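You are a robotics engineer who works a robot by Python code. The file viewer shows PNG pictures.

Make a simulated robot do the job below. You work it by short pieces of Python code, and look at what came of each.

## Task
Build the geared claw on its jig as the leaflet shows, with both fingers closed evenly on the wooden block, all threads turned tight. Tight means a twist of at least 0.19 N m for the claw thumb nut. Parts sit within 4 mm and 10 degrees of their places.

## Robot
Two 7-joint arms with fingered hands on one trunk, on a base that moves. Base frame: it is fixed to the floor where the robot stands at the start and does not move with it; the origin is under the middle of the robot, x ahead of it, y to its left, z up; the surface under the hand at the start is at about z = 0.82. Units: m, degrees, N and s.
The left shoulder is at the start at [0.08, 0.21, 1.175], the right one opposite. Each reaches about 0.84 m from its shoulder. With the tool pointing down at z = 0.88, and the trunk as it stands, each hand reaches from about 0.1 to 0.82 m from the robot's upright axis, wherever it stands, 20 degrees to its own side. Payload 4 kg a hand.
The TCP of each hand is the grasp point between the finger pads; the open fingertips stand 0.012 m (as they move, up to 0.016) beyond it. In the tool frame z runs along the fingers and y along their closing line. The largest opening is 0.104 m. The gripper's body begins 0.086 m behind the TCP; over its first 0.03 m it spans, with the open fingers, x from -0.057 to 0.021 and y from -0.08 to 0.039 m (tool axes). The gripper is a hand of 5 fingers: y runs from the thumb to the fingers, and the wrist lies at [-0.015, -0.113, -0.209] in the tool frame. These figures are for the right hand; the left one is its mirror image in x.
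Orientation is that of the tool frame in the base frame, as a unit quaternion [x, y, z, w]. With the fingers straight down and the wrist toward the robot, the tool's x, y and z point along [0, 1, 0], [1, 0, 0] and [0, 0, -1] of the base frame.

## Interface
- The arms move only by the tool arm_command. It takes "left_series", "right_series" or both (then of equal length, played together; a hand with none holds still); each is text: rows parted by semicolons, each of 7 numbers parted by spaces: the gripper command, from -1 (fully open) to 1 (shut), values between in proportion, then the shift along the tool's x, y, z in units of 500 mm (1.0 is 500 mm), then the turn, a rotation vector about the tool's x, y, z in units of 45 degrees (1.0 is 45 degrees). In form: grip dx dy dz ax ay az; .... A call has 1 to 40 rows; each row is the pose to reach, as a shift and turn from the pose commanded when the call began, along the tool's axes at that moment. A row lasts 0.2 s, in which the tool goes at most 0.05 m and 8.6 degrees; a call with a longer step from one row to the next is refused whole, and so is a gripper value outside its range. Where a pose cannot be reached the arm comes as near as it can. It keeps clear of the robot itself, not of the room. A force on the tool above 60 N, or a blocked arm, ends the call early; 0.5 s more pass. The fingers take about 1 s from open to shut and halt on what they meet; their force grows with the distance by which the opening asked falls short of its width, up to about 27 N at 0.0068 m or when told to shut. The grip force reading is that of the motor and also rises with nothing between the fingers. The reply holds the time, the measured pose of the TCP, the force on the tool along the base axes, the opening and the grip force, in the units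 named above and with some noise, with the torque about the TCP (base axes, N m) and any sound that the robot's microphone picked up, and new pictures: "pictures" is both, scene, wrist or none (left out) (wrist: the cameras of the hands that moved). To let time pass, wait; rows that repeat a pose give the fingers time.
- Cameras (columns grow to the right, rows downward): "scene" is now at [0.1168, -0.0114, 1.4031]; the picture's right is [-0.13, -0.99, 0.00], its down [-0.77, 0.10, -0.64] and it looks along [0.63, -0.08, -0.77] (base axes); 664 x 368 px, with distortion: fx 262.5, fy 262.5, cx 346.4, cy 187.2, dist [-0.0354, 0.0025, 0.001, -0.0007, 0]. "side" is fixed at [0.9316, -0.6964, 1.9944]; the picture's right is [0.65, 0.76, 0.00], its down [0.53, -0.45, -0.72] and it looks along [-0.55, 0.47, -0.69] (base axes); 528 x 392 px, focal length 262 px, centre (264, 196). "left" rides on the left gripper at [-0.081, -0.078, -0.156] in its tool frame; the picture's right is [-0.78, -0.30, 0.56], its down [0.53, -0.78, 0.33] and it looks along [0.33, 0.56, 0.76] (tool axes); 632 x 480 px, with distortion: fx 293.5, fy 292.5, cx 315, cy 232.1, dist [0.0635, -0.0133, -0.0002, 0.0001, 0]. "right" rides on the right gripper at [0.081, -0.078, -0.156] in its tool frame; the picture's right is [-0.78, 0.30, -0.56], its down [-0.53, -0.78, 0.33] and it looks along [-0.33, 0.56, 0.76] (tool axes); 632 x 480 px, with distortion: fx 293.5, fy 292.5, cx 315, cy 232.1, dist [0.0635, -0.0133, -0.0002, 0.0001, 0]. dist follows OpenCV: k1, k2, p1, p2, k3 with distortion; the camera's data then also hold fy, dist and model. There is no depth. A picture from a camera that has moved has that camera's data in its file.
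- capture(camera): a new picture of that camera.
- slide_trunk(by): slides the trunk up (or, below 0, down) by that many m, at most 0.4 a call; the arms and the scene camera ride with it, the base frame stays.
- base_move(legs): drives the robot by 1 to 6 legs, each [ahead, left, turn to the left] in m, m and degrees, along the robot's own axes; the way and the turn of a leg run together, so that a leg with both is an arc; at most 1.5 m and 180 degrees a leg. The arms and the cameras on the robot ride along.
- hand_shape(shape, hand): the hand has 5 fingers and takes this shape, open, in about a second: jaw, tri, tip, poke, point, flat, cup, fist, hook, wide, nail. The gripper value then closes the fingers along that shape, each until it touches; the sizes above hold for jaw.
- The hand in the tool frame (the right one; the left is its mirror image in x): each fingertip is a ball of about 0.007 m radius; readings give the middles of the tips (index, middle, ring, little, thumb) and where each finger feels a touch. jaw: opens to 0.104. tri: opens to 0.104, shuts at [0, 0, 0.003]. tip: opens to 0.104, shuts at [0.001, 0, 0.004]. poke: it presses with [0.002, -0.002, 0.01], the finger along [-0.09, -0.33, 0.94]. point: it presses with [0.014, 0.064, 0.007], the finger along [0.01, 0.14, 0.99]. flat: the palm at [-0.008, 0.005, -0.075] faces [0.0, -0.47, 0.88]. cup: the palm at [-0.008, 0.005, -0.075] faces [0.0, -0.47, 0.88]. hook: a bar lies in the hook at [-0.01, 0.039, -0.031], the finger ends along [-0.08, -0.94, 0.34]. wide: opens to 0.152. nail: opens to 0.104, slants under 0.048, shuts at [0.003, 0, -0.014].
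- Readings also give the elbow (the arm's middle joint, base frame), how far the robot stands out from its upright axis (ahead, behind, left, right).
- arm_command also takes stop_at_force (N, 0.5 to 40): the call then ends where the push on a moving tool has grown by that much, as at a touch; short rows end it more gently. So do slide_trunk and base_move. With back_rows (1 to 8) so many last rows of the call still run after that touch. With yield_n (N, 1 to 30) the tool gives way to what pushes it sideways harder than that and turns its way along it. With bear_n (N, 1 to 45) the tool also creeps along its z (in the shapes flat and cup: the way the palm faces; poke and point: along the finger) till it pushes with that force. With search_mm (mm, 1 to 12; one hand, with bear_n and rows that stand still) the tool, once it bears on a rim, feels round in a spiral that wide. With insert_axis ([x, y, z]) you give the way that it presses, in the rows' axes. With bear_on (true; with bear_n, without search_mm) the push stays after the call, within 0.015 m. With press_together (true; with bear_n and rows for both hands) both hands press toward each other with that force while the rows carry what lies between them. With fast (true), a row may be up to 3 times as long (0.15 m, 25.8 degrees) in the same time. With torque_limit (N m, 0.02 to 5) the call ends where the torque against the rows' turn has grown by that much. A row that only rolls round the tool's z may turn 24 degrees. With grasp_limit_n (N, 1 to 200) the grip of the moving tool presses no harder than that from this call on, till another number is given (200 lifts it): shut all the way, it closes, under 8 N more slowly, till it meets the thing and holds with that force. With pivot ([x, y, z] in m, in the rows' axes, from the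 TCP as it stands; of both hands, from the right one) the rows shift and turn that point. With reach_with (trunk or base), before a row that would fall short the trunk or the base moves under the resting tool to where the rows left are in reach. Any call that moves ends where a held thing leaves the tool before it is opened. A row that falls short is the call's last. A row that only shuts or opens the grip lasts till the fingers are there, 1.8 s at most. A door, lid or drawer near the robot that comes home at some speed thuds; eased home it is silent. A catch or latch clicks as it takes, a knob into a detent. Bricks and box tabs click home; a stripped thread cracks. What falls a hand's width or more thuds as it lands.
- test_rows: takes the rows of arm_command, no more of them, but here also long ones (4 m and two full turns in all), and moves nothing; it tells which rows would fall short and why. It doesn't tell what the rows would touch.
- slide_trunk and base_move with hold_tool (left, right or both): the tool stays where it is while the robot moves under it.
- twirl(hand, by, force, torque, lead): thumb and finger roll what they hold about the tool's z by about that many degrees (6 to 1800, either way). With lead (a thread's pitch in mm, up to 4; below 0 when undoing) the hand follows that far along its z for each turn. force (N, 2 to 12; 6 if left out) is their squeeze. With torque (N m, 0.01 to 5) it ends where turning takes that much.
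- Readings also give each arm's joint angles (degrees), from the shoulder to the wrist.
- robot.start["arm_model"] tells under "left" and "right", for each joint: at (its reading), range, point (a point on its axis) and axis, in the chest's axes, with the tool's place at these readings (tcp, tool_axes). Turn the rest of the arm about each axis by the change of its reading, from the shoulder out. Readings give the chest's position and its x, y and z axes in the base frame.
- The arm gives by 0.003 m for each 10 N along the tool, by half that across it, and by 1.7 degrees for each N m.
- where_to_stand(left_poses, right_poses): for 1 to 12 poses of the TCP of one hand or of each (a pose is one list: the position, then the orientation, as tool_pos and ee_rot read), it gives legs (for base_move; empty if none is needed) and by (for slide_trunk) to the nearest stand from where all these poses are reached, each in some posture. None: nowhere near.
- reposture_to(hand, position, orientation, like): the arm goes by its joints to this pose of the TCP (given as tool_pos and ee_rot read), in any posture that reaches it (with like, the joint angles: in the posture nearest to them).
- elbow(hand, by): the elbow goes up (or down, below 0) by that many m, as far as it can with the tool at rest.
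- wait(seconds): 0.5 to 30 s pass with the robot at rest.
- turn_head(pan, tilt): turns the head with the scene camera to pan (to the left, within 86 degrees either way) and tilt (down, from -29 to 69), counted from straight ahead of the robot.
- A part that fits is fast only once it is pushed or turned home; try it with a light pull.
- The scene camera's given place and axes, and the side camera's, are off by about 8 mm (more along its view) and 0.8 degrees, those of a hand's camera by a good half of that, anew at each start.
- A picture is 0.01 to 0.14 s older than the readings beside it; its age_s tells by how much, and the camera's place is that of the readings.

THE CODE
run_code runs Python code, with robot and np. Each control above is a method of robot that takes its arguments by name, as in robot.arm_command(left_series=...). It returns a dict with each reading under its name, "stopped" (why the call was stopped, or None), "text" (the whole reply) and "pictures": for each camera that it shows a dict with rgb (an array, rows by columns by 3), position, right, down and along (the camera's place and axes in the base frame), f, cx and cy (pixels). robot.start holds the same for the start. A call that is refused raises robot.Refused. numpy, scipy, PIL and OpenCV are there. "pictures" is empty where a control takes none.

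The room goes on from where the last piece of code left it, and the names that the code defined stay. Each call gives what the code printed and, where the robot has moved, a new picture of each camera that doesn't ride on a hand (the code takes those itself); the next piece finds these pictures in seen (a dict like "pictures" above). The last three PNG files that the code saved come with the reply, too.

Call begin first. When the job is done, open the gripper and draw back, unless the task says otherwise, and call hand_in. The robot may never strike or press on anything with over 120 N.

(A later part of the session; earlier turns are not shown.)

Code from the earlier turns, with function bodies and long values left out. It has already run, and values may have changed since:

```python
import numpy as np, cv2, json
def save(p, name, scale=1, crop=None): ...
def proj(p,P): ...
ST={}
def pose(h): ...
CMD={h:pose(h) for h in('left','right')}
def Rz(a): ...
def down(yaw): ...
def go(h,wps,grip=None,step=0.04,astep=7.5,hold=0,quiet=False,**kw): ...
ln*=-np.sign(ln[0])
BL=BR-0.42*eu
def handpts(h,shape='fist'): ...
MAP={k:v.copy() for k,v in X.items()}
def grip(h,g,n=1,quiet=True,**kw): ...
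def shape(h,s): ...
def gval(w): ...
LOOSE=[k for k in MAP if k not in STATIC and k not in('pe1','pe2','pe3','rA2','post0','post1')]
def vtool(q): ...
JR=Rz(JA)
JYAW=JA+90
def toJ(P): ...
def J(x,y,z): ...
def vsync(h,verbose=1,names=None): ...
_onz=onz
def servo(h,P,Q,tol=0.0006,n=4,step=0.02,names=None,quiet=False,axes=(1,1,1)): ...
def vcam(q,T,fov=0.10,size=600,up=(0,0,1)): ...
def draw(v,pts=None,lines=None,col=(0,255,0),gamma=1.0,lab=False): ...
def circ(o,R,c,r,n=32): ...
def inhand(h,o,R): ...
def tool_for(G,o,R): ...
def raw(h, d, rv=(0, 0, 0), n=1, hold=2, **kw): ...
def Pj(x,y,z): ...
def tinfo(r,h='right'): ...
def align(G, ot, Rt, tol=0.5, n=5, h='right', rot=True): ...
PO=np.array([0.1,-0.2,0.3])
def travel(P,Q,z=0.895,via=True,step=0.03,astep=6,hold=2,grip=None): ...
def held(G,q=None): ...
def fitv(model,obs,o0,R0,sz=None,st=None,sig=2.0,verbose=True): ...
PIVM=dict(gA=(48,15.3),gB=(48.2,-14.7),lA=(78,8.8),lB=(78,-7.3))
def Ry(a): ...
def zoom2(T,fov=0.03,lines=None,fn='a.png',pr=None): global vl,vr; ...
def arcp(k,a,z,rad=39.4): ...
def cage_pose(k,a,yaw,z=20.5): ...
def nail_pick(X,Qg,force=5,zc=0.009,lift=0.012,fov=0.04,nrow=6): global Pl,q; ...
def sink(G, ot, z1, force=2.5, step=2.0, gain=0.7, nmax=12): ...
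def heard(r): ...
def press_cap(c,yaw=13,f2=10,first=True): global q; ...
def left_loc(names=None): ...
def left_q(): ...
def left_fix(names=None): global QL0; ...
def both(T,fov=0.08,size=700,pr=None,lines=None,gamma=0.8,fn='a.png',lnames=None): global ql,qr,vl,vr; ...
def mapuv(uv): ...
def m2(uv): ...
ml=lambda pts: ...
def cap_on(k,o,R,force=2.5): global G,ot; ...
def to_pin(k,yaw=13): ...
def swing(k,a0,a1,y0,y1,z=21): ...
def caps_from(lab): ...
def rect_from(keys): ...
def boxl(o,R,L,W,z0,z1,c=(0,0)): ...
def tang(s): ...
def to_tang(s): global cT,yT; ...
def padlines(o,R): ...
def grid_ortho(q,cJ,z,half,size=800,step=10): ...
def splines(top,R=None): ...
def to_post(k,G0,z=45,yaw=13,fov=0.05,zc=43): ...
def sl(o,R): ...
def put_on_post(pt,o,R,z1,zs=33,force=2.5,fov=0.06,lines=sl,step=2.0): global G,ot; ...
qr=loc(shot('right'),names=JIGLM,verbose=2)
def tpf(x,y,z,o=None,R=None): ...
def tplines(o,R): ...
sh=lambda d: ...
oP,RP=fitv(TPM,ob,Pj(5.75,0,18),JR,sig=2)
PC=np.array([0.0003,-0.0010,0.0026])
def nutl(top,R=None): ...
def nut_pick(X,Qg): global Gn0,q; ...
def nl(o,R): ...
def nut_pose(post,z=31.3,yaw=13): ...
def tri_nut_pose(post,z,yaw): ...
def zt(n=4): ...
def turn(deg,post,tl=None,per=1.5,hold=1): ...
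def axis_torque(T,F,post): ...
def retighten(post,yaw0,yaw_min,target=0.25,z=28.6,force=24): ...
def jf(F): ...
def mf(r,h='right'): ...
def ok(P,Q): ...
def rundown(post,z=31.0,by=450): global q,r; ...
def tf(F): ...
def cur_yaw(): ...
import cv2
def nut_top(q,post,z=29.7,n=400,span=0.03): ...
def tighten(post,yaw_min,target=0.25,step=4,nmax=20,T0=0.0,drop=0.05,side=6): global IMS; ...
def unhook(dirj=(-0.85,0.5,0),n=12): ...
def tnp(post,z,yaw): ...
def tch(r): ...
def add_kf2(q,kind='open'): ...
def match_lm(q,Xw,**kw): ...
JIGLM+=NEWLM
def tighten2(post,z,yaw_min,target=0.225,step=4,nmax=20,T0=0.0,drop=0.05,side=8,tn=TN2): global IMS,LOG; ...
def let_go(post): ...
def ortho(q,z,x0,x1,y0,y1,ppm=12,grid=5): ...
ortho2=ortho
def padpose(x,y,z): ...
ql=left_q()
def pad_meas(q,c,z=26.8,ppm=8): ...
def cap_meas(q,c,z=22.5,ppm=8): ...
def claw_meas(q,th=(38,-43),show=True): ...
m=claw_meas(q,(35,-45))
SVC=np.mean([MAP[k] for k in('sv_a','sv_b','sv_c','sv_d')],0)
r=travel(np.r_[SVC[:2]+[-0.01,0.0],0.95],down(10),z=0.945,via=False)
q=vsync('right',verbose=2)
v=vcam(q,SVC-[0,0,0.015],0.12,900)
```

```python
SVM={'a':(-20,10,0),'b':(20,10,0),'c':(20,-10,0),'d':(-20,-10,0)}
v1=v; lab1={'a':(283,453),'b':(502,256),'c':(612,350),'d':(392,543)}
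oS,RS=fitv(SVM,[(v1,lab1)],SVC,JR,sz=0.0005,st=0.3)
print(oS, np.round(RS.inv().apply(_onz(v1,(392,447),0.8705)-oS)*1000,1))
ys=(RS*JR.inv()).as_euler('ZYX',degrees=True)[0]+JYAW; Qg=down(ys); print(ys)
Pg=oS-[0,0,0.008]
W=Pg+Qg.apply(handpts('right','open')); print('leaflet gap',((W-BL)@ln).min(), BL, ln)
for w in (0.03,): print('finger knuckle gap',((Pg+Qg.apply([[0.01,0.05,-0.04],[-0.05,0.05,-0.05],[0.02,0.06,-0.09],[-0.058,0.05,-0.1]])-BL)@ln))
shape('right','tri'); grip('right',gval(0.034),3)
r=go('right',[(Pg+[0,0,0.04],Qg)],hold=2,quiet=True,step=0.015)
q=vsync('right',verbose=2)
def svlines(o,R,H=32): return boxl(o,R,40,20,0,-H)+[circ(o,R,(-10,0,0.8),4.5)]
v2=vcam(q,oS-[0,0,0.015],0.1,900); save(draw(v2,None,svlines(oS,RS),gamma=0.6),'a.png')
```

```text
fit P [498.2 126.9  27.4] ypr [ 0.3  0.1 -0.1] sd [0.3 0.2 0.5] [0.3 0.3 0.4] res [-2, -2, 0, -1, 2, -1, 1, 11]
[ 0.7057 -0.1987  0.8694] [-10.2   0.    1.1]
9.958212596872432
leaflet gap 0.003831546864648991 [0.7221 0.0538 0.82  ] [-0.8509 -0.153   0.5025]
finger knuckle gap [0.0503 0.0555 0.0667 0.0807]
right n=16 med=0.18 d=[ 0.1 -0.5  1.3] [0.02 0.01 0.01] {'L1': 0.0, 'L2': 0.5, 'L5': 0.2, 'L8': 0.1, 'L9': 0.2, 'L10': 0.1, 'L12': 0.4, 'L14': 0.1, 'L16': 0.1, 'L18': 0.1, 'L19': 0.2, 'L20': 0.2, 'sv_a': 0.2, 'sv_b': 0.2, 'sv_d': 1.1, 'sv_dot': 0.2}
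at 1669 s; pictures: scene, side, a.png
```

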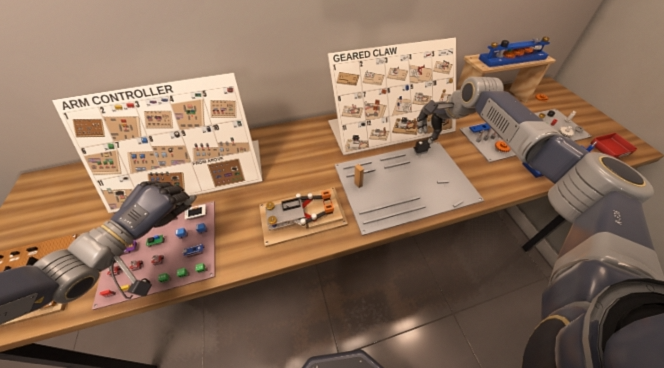

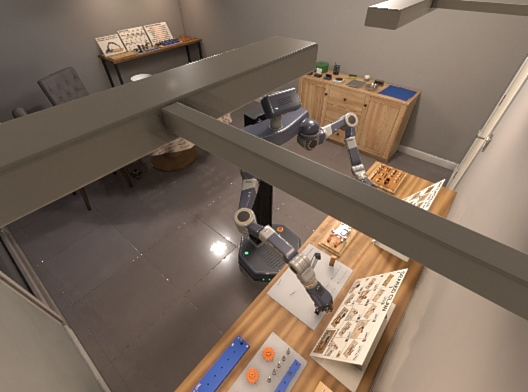

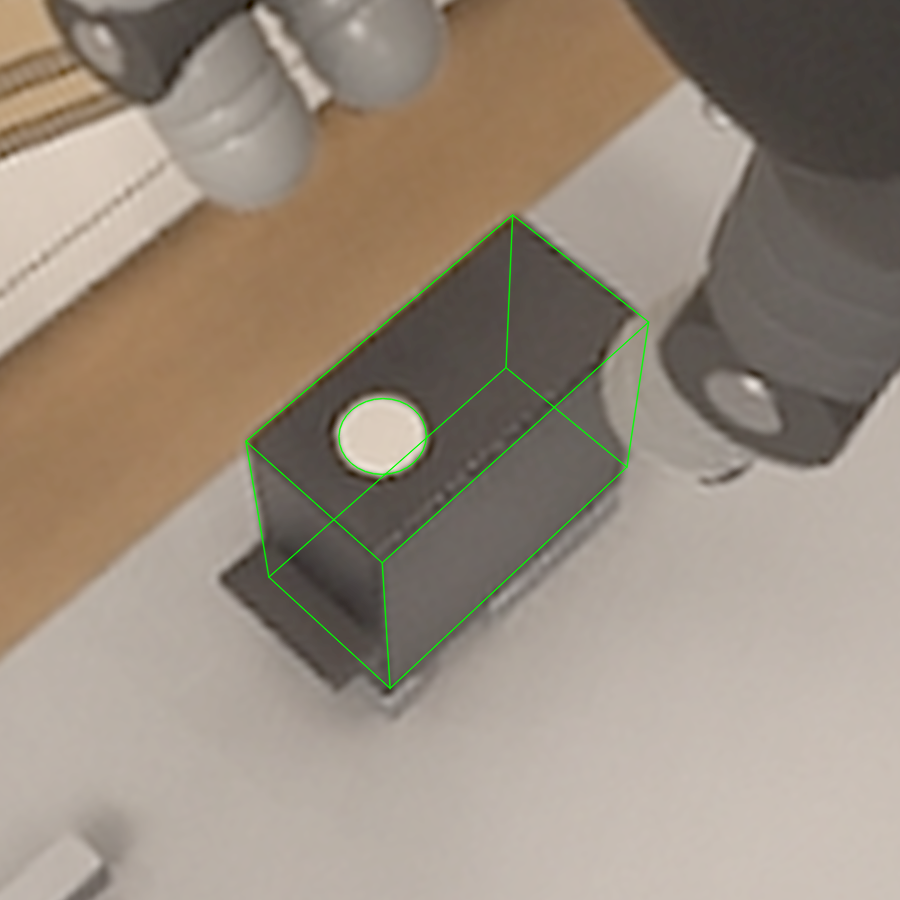

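```python
Pg=oS-[0,0,0.008]-Qg.apply([0.0,PC[1],0])
q=servo('right',Pg+[0,0,0.022],Qg,tol=0.0008,n=3)
r=go('right',[(Pg,Qg)],step=0.002,stop_at_force=2,quiet=True); print(r['stopped'],tinfo(r))
q=servo('right',Pg,Qg,tol=0.0008,n=2,step=0.003)
for k in list(LOOSE): LOOSE.remove(k)
Gs0=inhand('right',oS,RS); print(np.round(Gs0[0]*1000,1))
i1=draw(vcam(q,oS-[0,0,0.012],0.09,700),None,svlines(oS,RS),gamma=0.6)
r=grip('right',1,5,grasp_limit_n=15); print(tinfo(r),r['right_mean force'])
q=vsync('right',verbose=1)
i2=draw(vcam(q,oS-[0,0,0.012],0.09,700),None,svlines(oS,RS),gamma=0.6); save(np.hstack([i1,i2]),'a.png')
```

```text
servo [ 0.5  1.4 -0.2] [ 0.4  -0.26 -0.14] n=16 med=0.09 d=[ 0.3 -0.6  1.4] [-0.05 -0.02 -0.01]
  servo [ 0.5 -0.8  0. ] [-0.06  0.41 -0.17] n=16 med=0.20 d=[ 0.7 -0.1  0.4] [-0.01 -0.01 -0.01]
  servo [ 0.4  0.1 -0.3] [-0.16 -0.03  0.34] n=16 med=0.17 d=[0.6 0.8 0.2] [0.   0.02 0.04]
None open 35.0 gf 0.1 tips [[8.2, 24.8, 3.6], [-9.3, 24.6, 3.4], [0.2, -24.8, 3.1]] touch []
  servo [ 0.4  0.7 -0.4] [-0.08  0.   -0.1 ] n=16 med=0.13 d=[ 0.2 -0.1  0.6] [0.04 0.   0.07]
[-0.6 -1.5 -8.4]
open 15.8 gf 14.5 tips [[8.5, 13.9, 3.8], [-8.9, 14.6, 4.2], [-0.1, -15.6, 2.3]] touch ['right_touch: [[0.0083, 0.0098, 0.0041], [-0.0088, 0.0085, 0.0043], -, -, [0.0004, -0.0116, 0.0029]]'] [-0.05, -0.04, 0.11]
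right n=13 med=0.12 d=[ 0.2 -0.   0.6] [ 0.03 -0.01  0.06]
at 1678 s; pictures: scene, side, a.png
```

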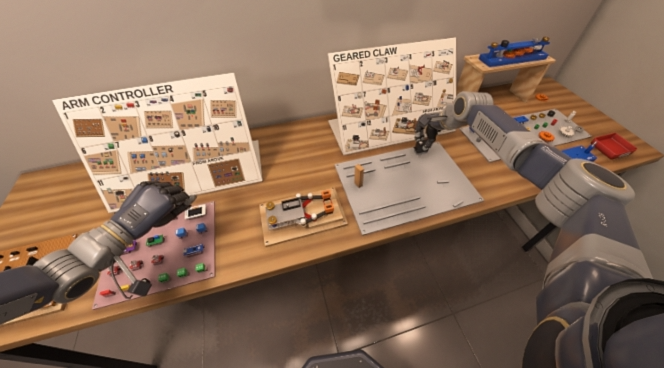

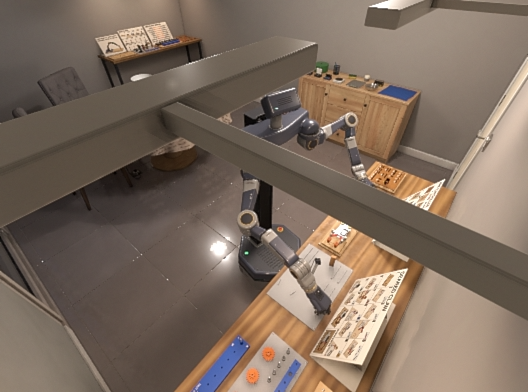

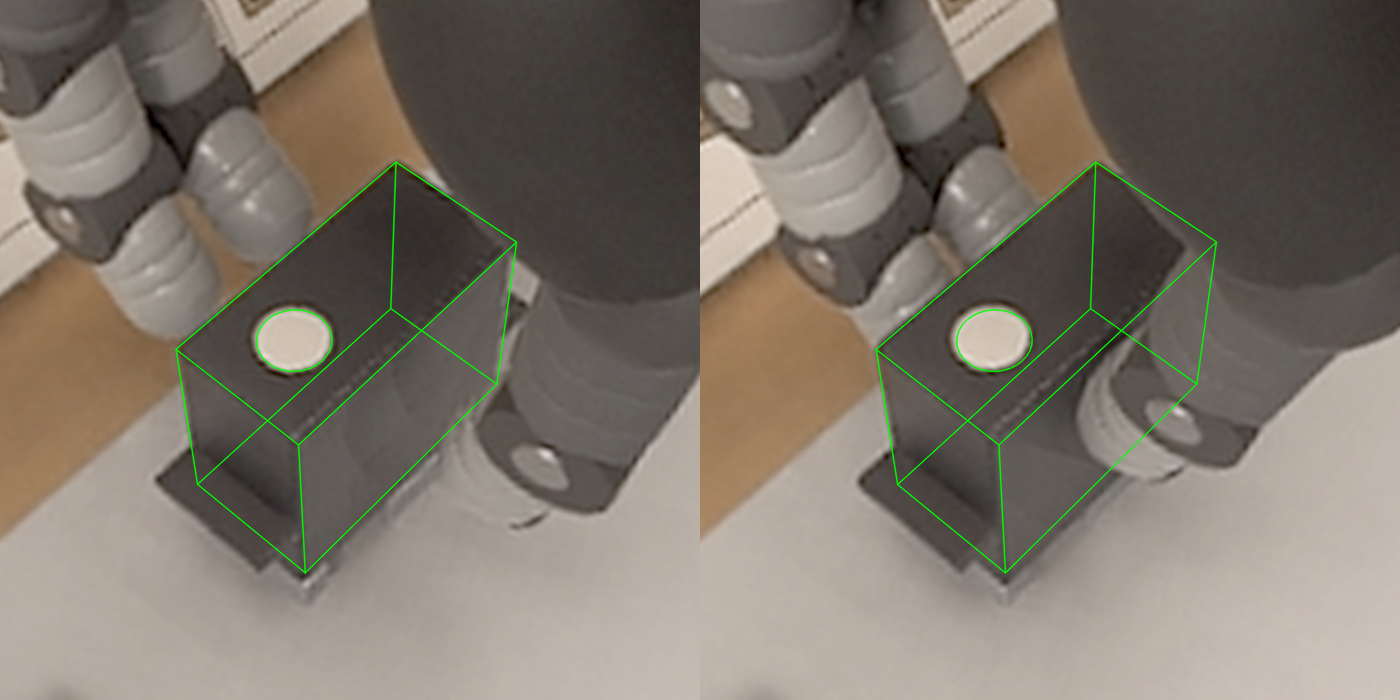

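```python
Gs0=inhand('right',oS,RS)
r=raw('right',np.array([0,0,0.012]),n=8,hold=2); print(tinfo(r),mf(r),r['stopped'])
q=vsync('right',verbose=0); o,R=held(Gs0,q)
i1=draw(vcam(q,o-[0,0,0.015],0.09,700),None,svlines(o,R),gamma=0.6); save(i1,'b.png')
if not r['stopped']:
    CRC=(57.5,14.8)
    P,Q=tool_for(Gs0,Pj(CRC[0],CRC[1],85),JR)
    r=travel(P,Q,z=0.96,via=True,step=0.025); print(tinfo(r),mf(r))
    both(J(57,15,50),0.12); CMD['right']=vtool(qr); o,R=held(Gs0); print(np.round(toJ(o)-PO,1))
    zoom2(J(57,15,52),0.11,svlines(o,R)+tplines(oP,RP))
```

```text
open 16.3 gf 15.5 tips [[8.5, 13.3, 2.2], [-8.9, 14.6, 4.2], [-0.1, -15.6, 2.3]] touch ['right_touch: [[0.0087, 0.0089, 0.0035], [-0.0097, 0.0087, 0.0039], -, -, [0.0, -0.0112, 0.0027]]'] [ 0.12 -0.09 -0.52] None
open 16.4 gf 15.1 tips [[9.2, 13.8, 2.2], [-10.3, 13.3, 3.6], [-0.1, -15.6, 2.3]] touch ['right_touch: [[0.009, 0.0084, 0.0029], [-0.0102, 0.0084, 0.0035], -, -, [0.0003, -0.0117, 0.0033]]'] [-0.08 -0.23 -0.7 ]
right n=12 med=0.25 d=[ 0.4  0.2 -1.9] [0.04 0.   0.08] 
left fixed: n=5 med err [ 0.03 -0.14]
tool J [56.9 16.3 77.3]
[57.6 14.9 85.3]
at 1686 s; pictures: scene, side, b.png, a.png
```

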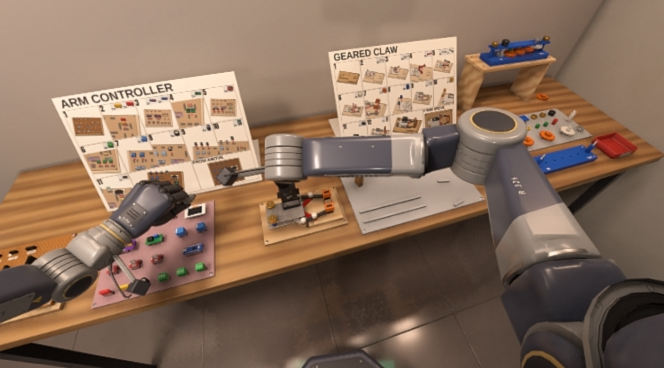

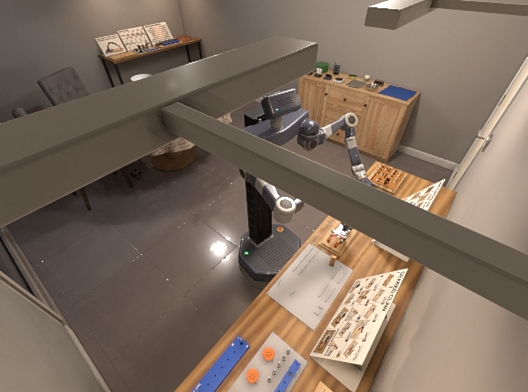

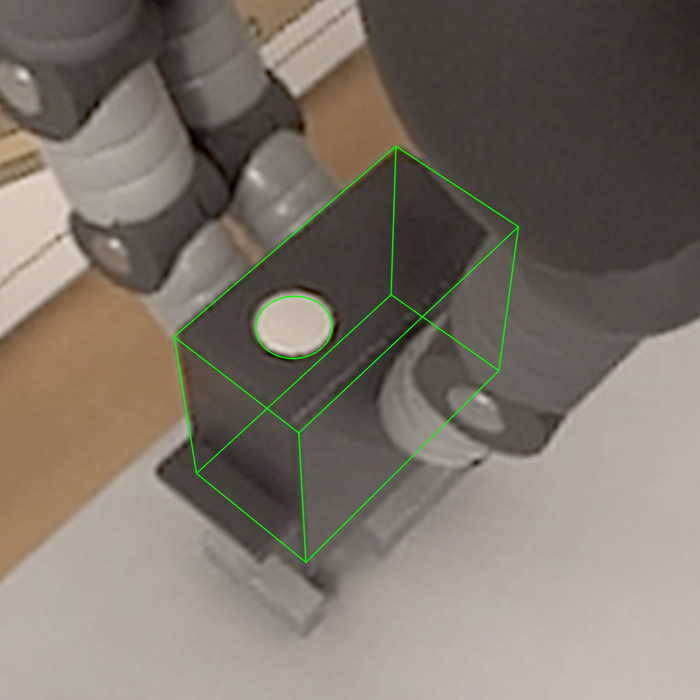

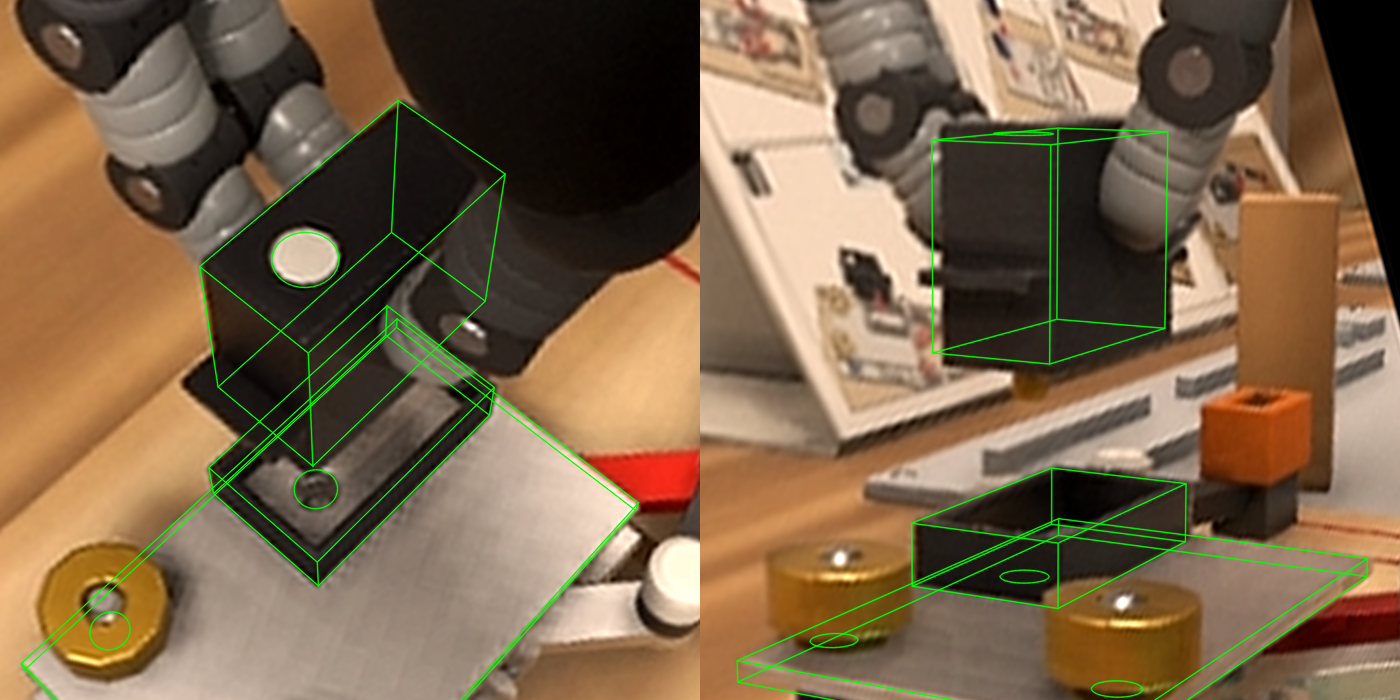

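```python
r=raw('right',np.array([0,0,-0.012]),n=4,hold=3)
both(J(57,15,50),0.12); CMD['right']=vtool(qr); o,R=held(Gs0)
vr=vcam(qr,J(57,15,50),0.075,900); vl=vcam(ql,J(57,15,50),0.075,900)
save(draw(vr,gamma=0.5),'a.png'); save(draw(vl,gamma=0.5),'b.png')
```

```text
right n=12 med=0.21 d=[ 0.5  1.3 -2.1] [ 0.08 -0.03 -0.01] 
left fixed: n=4 med err [-0.16 -0.13]
tool J [56.8 16.1 65.1]
at 1688 s; pictures: scene, side, a.png, b.png
```

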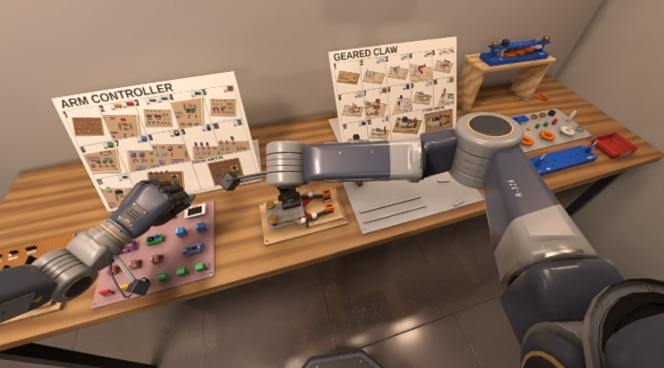

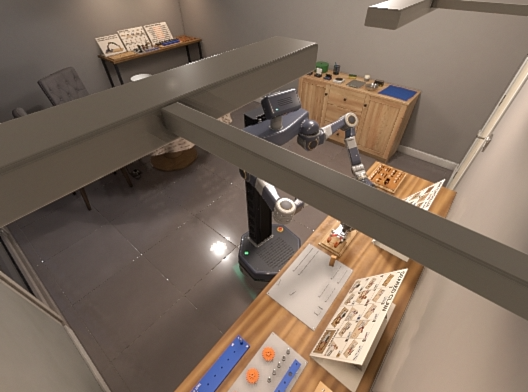

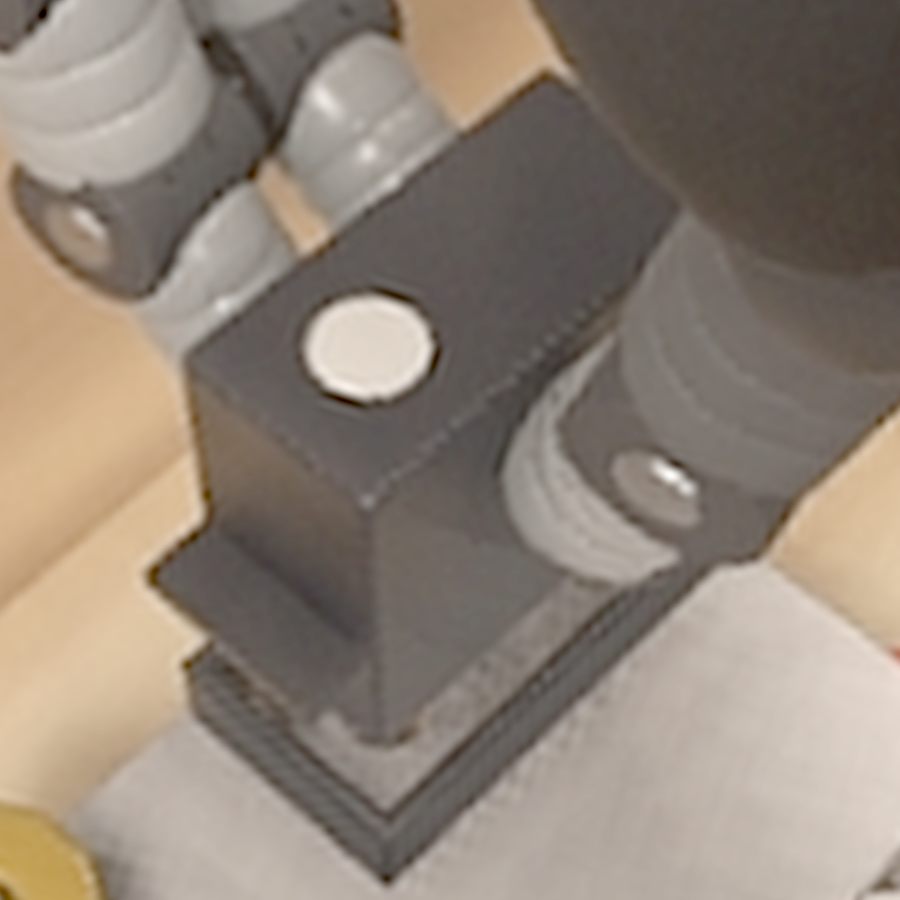

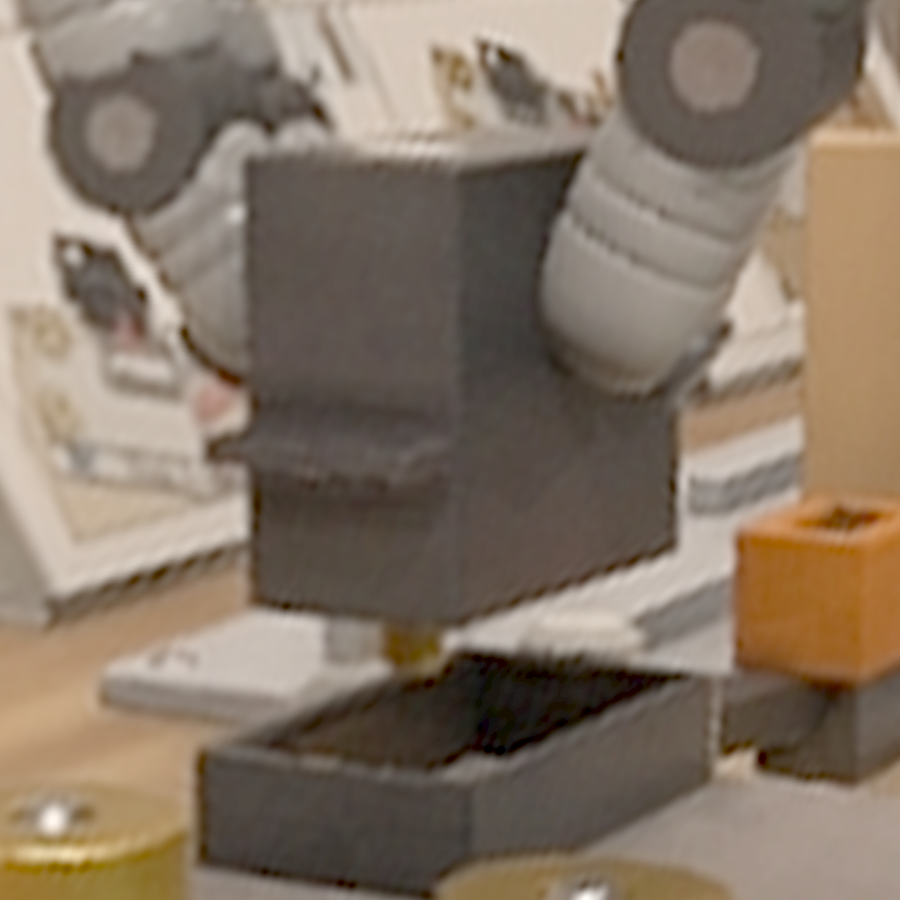

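```python
def svm(H,L=40,W=20): return {'a':(-L/2,W/2,0),'b':(L/2,W/2,0),'c':(L/2,-W/2,0),'d':(-L/2,-W/2,0),'a0':(-L/2,W/2,-H),'b0':(L/2,W/2,-H),'c0':(L/2,-W/2,-H),'d0':(-L/2,-W/2,-H),'dot':(-10,0,0.6)}
labR={'a':(185,362),'b':(548,68),'d':(370,503),'d0':(383,738),'dot':(369,347),('d','c'):[(480,415),(600,310)],('d0','c0'):[(450,672),(560,580)],('a','a0'):[(197,440),(208,510)],('a','b'):[(300,258),(460,135)]}
labL={'a':(247,155),'d':(459,170),'a0':(252,605),'d0':(452,627),'c0':(677,548),('c','c0'):[(678,450)]}
for H in(35,36,37,38):
    print(H,end=' '); o1,R1=fitv(svm(H),[(vr,labR),(vl,labL)],o,R)
CRM={'a':(-22.5,12.6,0),'b':(22.5,12.6,0),'c':(22.5,-12.6,0),'d':(-22.5,-12.6,0),'a0':(-22.5,12.6,-10),'d0':(-22.5,-12.6,-10),'c0':(22.5,-12.6,-10)}
oC,RC=fitv(CRM,[(vr,{'d':(390,826),'d0':(388,885),'a':(183,665),('d0','c0'):[(550,728),(700,585)],('a0','d0'):[(250,765)]}),(vl,{'a':(200,753),'d':(472,783),'c':(712,680),'b':(455,655),'a0':(198,862)})],Pj(57.5,14.8,27.5),JR,st=1)
```

```text
35 fit P [57.9 14.2 74.3] ypr [-0.8  1.2 -0.6] sd [0.1 0.1 0.1] [0.2 0.3 0.2] res [-2, -12, 1, -7, 7, 4, 2, 4, 6, -5, -3, -4, -8, -1, -2, -4, 0, 3, -13, 10, -4, 4, -15, -4, 3, -3, 0, 0, 0]
36 fit P [57.6 13.9 75.1] ypr [-0.8  0.4  0.1] sd [0.1 0.1 0.1] [0.2 0.2 0.2] res [-3, -13, 2, -13, 7, 7, 2, 5, 6, -6, -4, -4, -8, -1, -2, -3, 2, 6, -12, 2, -2, -1, -15, -1, 2, 3, 0, 0, 1]
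37 fit P [57.3 13.6 75.8] ypr [-1.  -0.8  1. ] sd [0.1 0.1 0.1] [0.2 0.3 0.2] res [-4, -12, 3, -20, 6, 11, 3, 4, 6, -5, -5, -4, -8, 0, -2, -2, 4, 9, -12, -2, -2, -1, -15, 5, 1, 13, 0, 0, 1]
38 fit P [56.9 13.4 76.3] ypr [-1.1 -2.   1.7] sd [0.2 0.1 0.1] [0.2 0.3 0.2] res [-6, -10, 4, -25, 5, 15, 5, 4, 4, -3, -6, -4, -8, 1, -2, -1, 5, 12, -11, -5, -2, -1, -15, 12, 1, 24, 0, 0, 1]
fit P [57.7 14.5 27.1] ypr [ 0.1  1.4 -0.7] sd [0.1 0.1 0.1] [0.3 0.4 0.2] res [2, 10, 6, 1, 4, -4, -3, 0, 2, -6, -4, -3, -1, -4, 0, 1, -1, -3, 7]
at 1688 s; pictures: none, as the robot has not moved
```

```python
o1,R1=fitv(svm(36),[(vr,labR),(vl,labL)],o,R)
def svl(o,R,H=36): return boxl(o,R,40,20,0,-H)+[circ(o,R,(-10,0,0.6),4.5),circ(o,R,(-10,0,-H-5.5),2.9)]
def crl(o,R): return boxl(o,R,45,25.2,0,-10)+boxl(o,R,41,21,0,0)
save(np.hstack([draw(vr,None,svl(o1,R1)+crl(oC,RC),gamma=0.5),draw(vl,None,svl(o1,R1)+crl(oC,RC),gamma=0.5)]),'a.png')
```

```text
fit P [57.6 13.9 75.1] ypr [-0.8  0.4  0.1] sd [0.1 0.1 0.1] [0.2 0.2 0.2] res [-3, -13, 2, -13, 7, 7, 2, 5, 6, -6, -4, -4, -8, -1, -2, -3, 2, 6, -12, 2, -2, -1, -15, -1, 2, 3, 0, 0, 1]
at 1688 s; pictures: a.png
```

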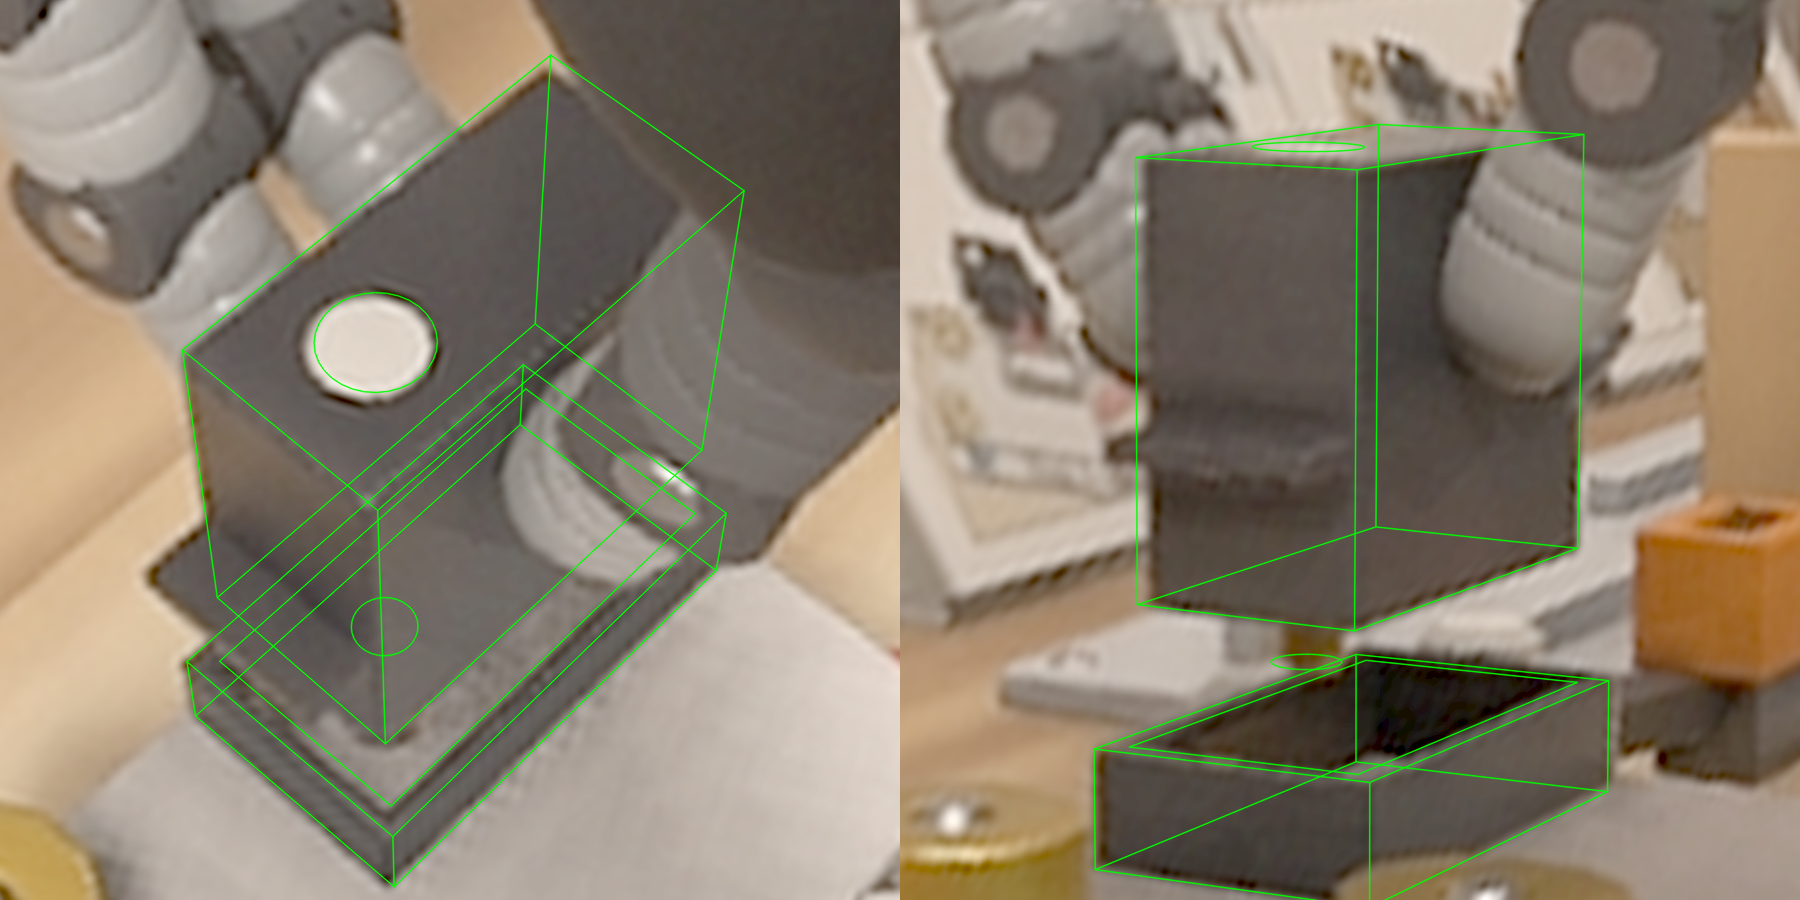

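```python
CMD['right']=vtool(qr)
ob=o1+R1.apply([0,0,-0.036]); G=inhand('right',ob,R1)
ot=np.r_[oC[:2],Pj(0,0,34)[2]]; Rt=JR*Rz(0.1)
q,e=align(G,ot,Rt,tol=0.8,n=2)
ot[2]=Pj(0,0,30)[2]
q,e=align(G,ot,Rt,tol=0.4,n=5)
def svb(o,R): return svl(o+R.apply([0,0,0.036]),R)
def look_sv(z=32,fov=0.065):
    global vr,vl
    both(J(57,15,z),0.1); CMD['right']=vtool(qr); o,R=held(G); print(np.round(toJ(o)-PO,1),np.round((JR.inv()*R).as_euler('ZYX',degrees=True),1))
    vr=vcam(qr,J(57,15,z),fov,900); vl=vcam(ql,J(57,15,z),fov,900)
    save(np.hstack([draw(vr,gamma=0.5),draw(vl,gamma=0.5)]),'a.png')
    save(np.hstack([draw(vr,None,svb(o,R)+crl(oC,JR),gamma=0.5),draw(vl,None,svb(o,R)+crl(oC,JR),gamma=0.5)]),'b.png')
look_sv()
```

```text
align [-0.4 -0.5  5.1] [ 0.1  0.4 -0.9] 12
  align [-0.1 -1.2  0. ] [-0.   0.2 -0.1] 12
  align [ 0.1  0.9 -0.7] [ 0.   0.3 -0.1] 12
  align [0.1 0.9 3.3] [ 0.   0.3 -0.1] 12
  align [-0.3 -0.2  0.2] [ 0.   0.2 -0.1] 13
right n=13 med=0.30 d=[-0.1  0.4 -1.6] [ 0.03 -0.11 -0.05] 
left fixed: n=5 med err [-0.19 -0.14]
tool J [56.8 16.5 56.2]
[57.4 14.3 30.2] [0.  0.2 0. ]
at 1690 s; pictures: scene, side, a.png, b.png
```

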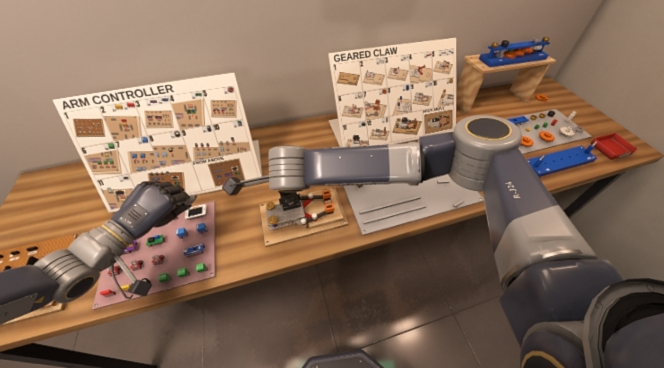

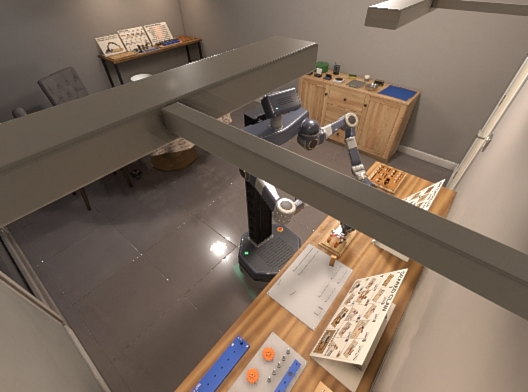

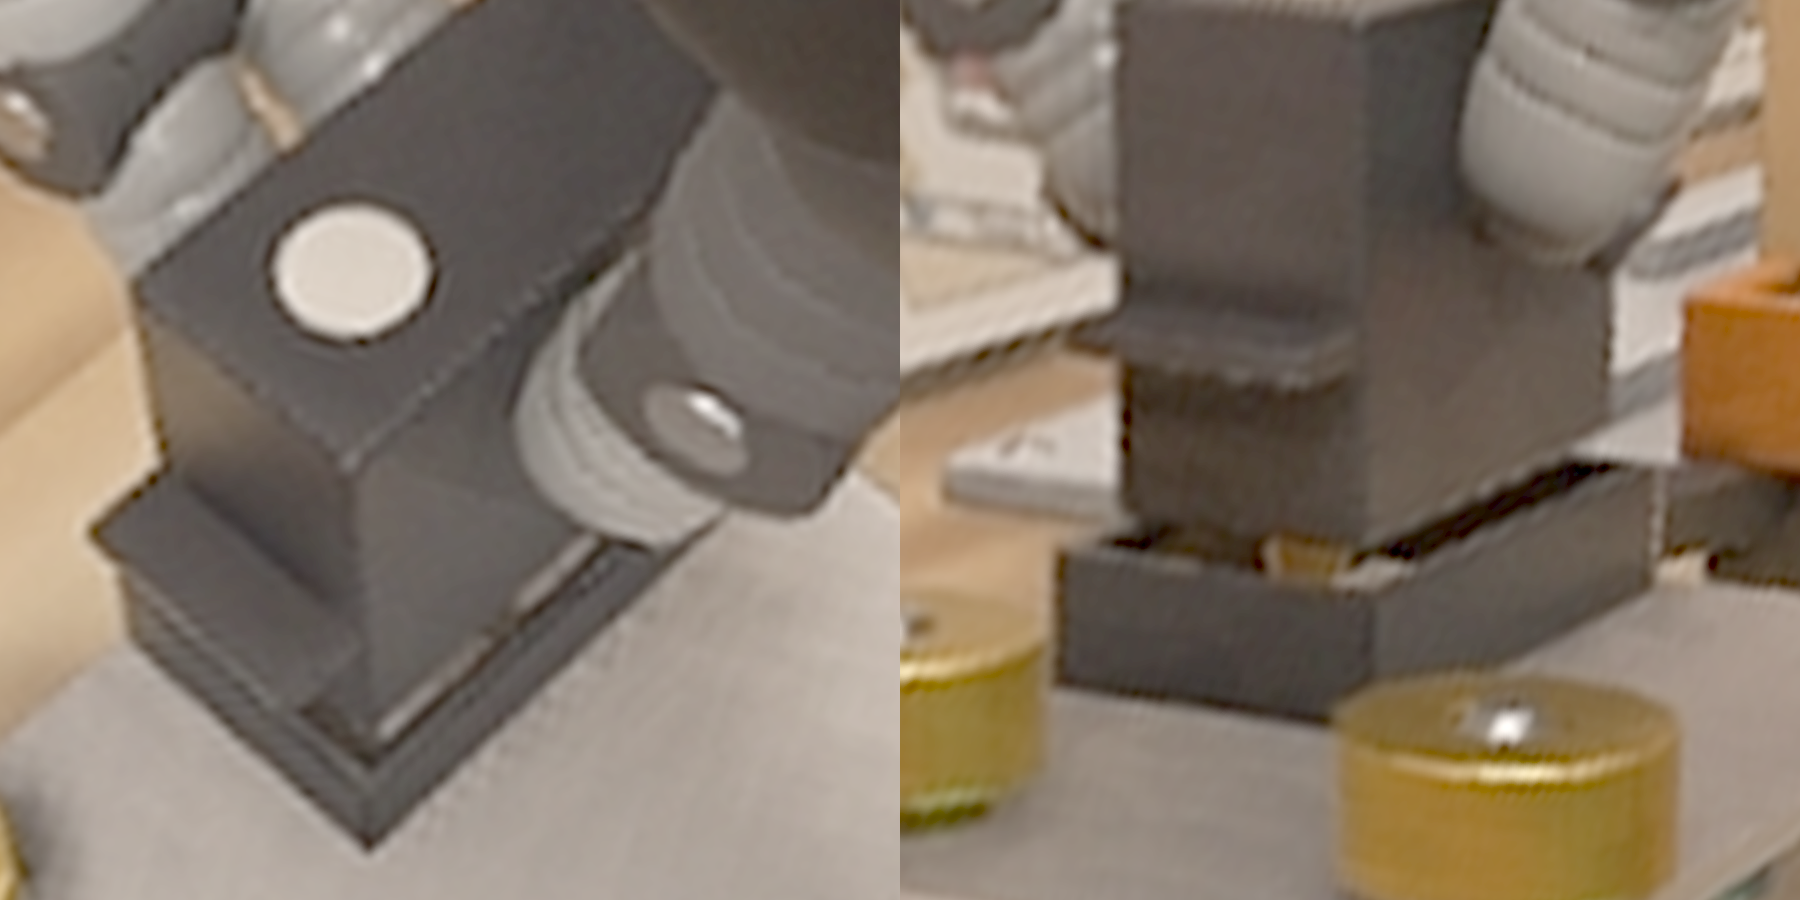

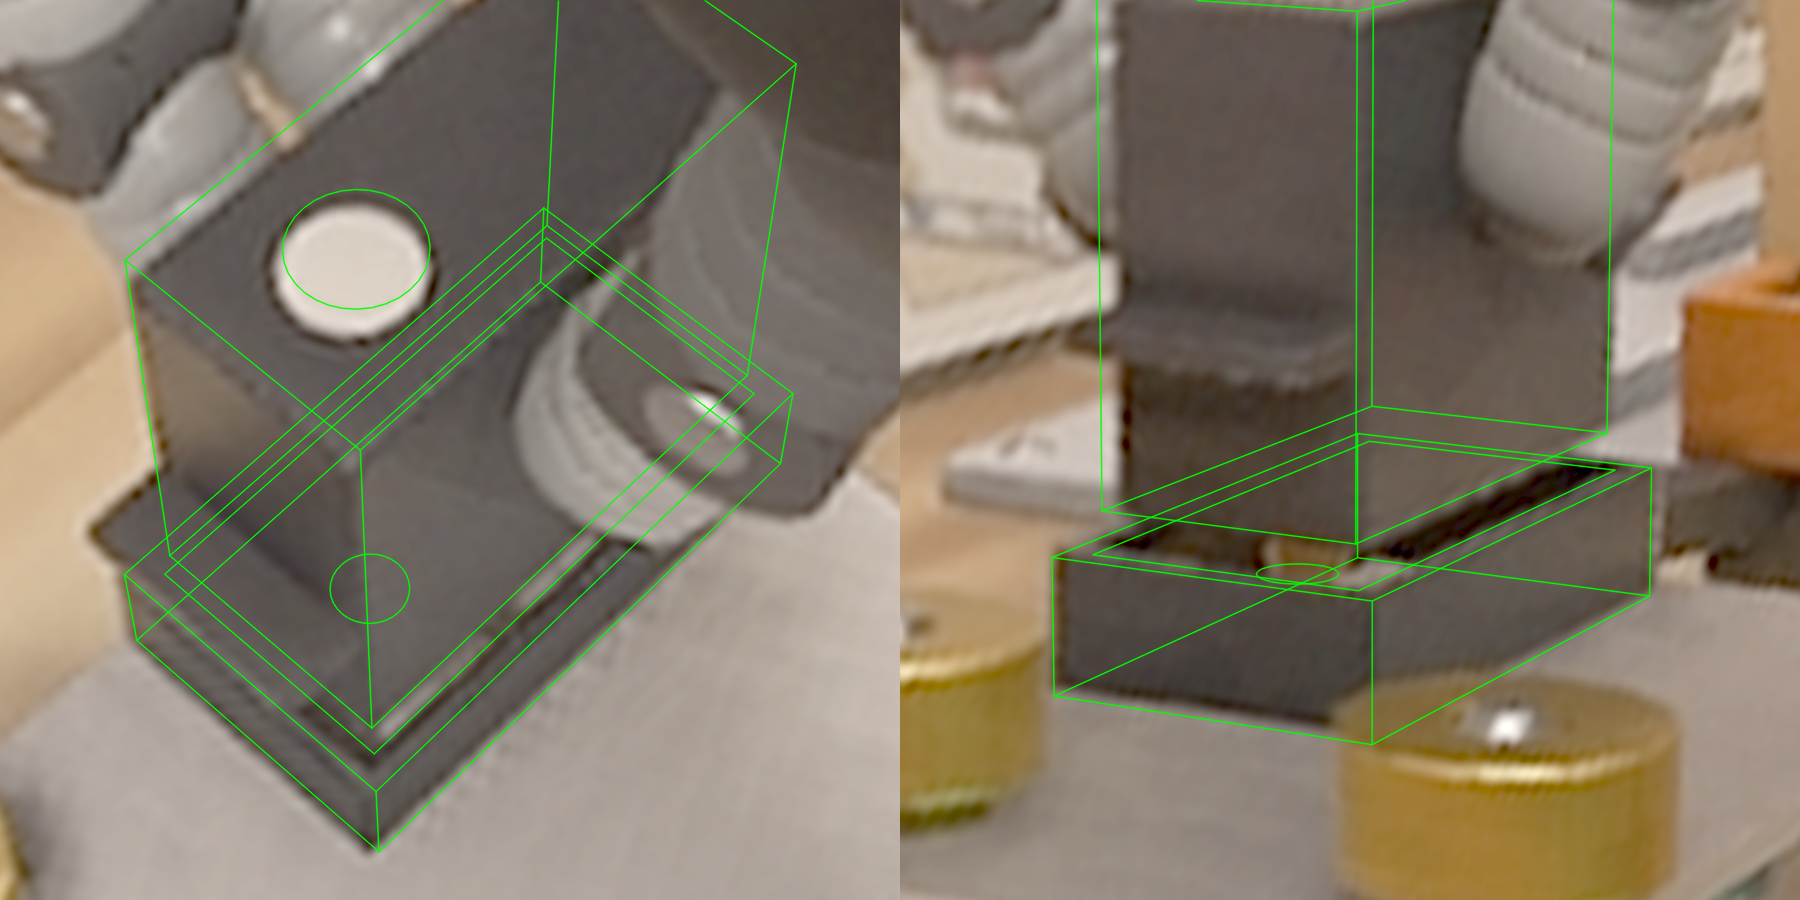

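```python
o,R=held(G); ot_=o+R.apply([0,0,0.036])
labR={'dot':(353,271),('a','b'):[(160,262),(300,150),(440,15)],('a','a0'):[(143,340),(160,450)],('d','c'):[(400,418),(560,291)],('d0','c0'):[(420,690),(570,545)],('d','d0'):[(360,560),(372,700)]}
labL={('a','a0'):[(218,100),(222,480)],('c','c0'):[(712,300),(710,400)],('d','d0'):[(467,100),(467,500)],('d0','c0'):[(520,520),(680,445)],('a0','d0'):[(240,518),(440,541)],('a','d'):[(240,5),(440,20)]}
for L,W,H in((40,20,36),(39.4,19.4,36),(39.4,19.4,35.4),(39,19,35.4)):
    print(L,W,H,end=' '); o2,R2=fitv(svm(H,L,W),[(vr,labR),(vl,labL)],ot_,R); print('   bottom',np.round(toJ(o2+R2.apply([0,0,-H*1e-3]))-PO,1))
CRM['b0']=(22.5,12.6,-10)
cR={('d0','c0'):[(400,826),(550,680),(700,540)],('a0','d0'):[(150,660),(340,826)],('a','a0'):[(120,590),(128,630)],('d','d0'):[(372,830)]}
cL={('a','a0'):[(157,570),(158,670)],('c','c0'):[(755,490),(753,570)],('d','d0'):[(477,620),(477,660)],('a0','d0'):[(180,692),(420,728)],('a','d'):[(180,559),(440,596)],('d','c'):[(520,580),(720,485)],('d0','c0'):[(640,650),(740,597)]}
oC2,RC2=fitv(CRM,[(vr,cR),(vl,cL)],oC,JR,st=0.2)
```

```text
40 20 36 fit P [56.7 13.3 66.4] ypr [ 0.3 -1.4  1. ] sd [0.1 0.2 0.1] [0.3 0.3 0.2] res [6, -3, 7, 12, 1, -6, -3, -18, -2, -4, -3, 10, 6, -13, -13, 2, 2, -1, -3, -3, 4, -1, -7, 3, 0]
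   bottom [57.6 13.9 30.4]
39.4 19.4 36 fit P [56.4 13.2 66.4] ypr [ 0.1 -1.5  0.5] sd [0.1 0.1 0.1] [0.3 0.3 0.2] res [3, 0, 2, 7, -5, -2, 1, -13, 2, -3, -3, 7, 5, -8, -6, 0, 1, -4, -3, -1, 5, -1, -6, 3, 2]
   bottom [57.3 13.5 30.5]
39.4 19.4 35.4 fit P [56.6 13.4 65.9] ypr [ 0.2 -0.5 -0.1] sd [0.1 0.1 0.1] [0.3 0.3 0.2] res [4, 0, 1, 5, -8, -1, 0, -12, 2, -4, -5, 7, 4, -8, -6, -1, 0, -5, -3, 1, 2, 2, -1, -1, 0]
   bottom [56.9 13.3 30.5]
39 19 35.4 fit P [56.5 13.4 65.9] ypr [-0.1 -0.4 -0.4] sd [0.1 0.1 0.1] [0.3 0.3 0.2] res [1, 1, -1, 2, -13, 1, 3, -7, 5, -3, -5, 4, 2, -6, -2, -2, -1, -9, -5, 3, 2, 1, 0, -2, 1]
   bottom [56.7 13.1 30.5]
fit P [57.1 14.  27.6] ypr [ 0.2 -0.   0.2] sd [0.1 0.1 0.1] [0.2 0.2 0.2] res [-8, -8, -3, 0, 0, 4, 3, 5, -4, -4, -3, -2, -2, -3, -3, -5, 3, 4, 4, 5, -2, -1]
at 1690 s; pictures: none, as the robot has not moved
```

```python
CMD['right']=vtool(qr)
G=inhand('right',Pj(57.15,13.5,30.5),JR*Rz(0.2)); oC=oC2.copy()
ot=np.r_[oC[:2],Pj(0,0,29.3)[2]]
q,e=align(G,ot,JR*Rz(0.2),tol=0.35,n=5,rot=False)
okk=sink(G,ot,23.5,force=2.5,step=1.2)
print(okk,tinfo(ST))
look_sv(z=30)
```

```text
align [ 0.  -0.5  1.2] [0. 0. 0.] 13
  align [-0.  -0.6  0.7] [-0.  0. -0.] 13
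  align [-0.  -0.7  0.6] [-0.  0.  0.] 13
  align [ 0.3  0.2 -0.4] [ 0.  0. -0.] 14
  sink [0.3 0.2] 28.9 [-0.7  0.7 -0.8] []
  sink [0.1 0.1] 28.2 [ 0.3 -0.7  0.7] []
  sink [-0.1 -0.5] 27.5 [ 0.4  1.2 -0.9] []
  STOP at [ 0.3 -0.2] 26.9 stopped in row 4 (right hand): the force on the tool changed
False open 15.5 gf 15.2 tips [[7.8, 12.6, 3.8], [-7.1, 13.3, 3.8], [0.1, -15.5, 3.1]] touch ['right_touch: [[0.0081, 0.0092, 0.0042], [-0.008, 0.0096, 0.0042], -, -, [0.0, -0.0109, 0.0028]]']
right n=13 med=0.23 d=[-0.4  0.6 -0.8] [-0.02 -0.06 -0.01] 
left fixed: n=4 med err [-0.09 -0.15]
tool J [57.  16.9 52.6]
[57.4 13.9 26.9] [0.2 0.1 0. ]
at 1696 s; pictures: scene, side, a.png, b.png
```

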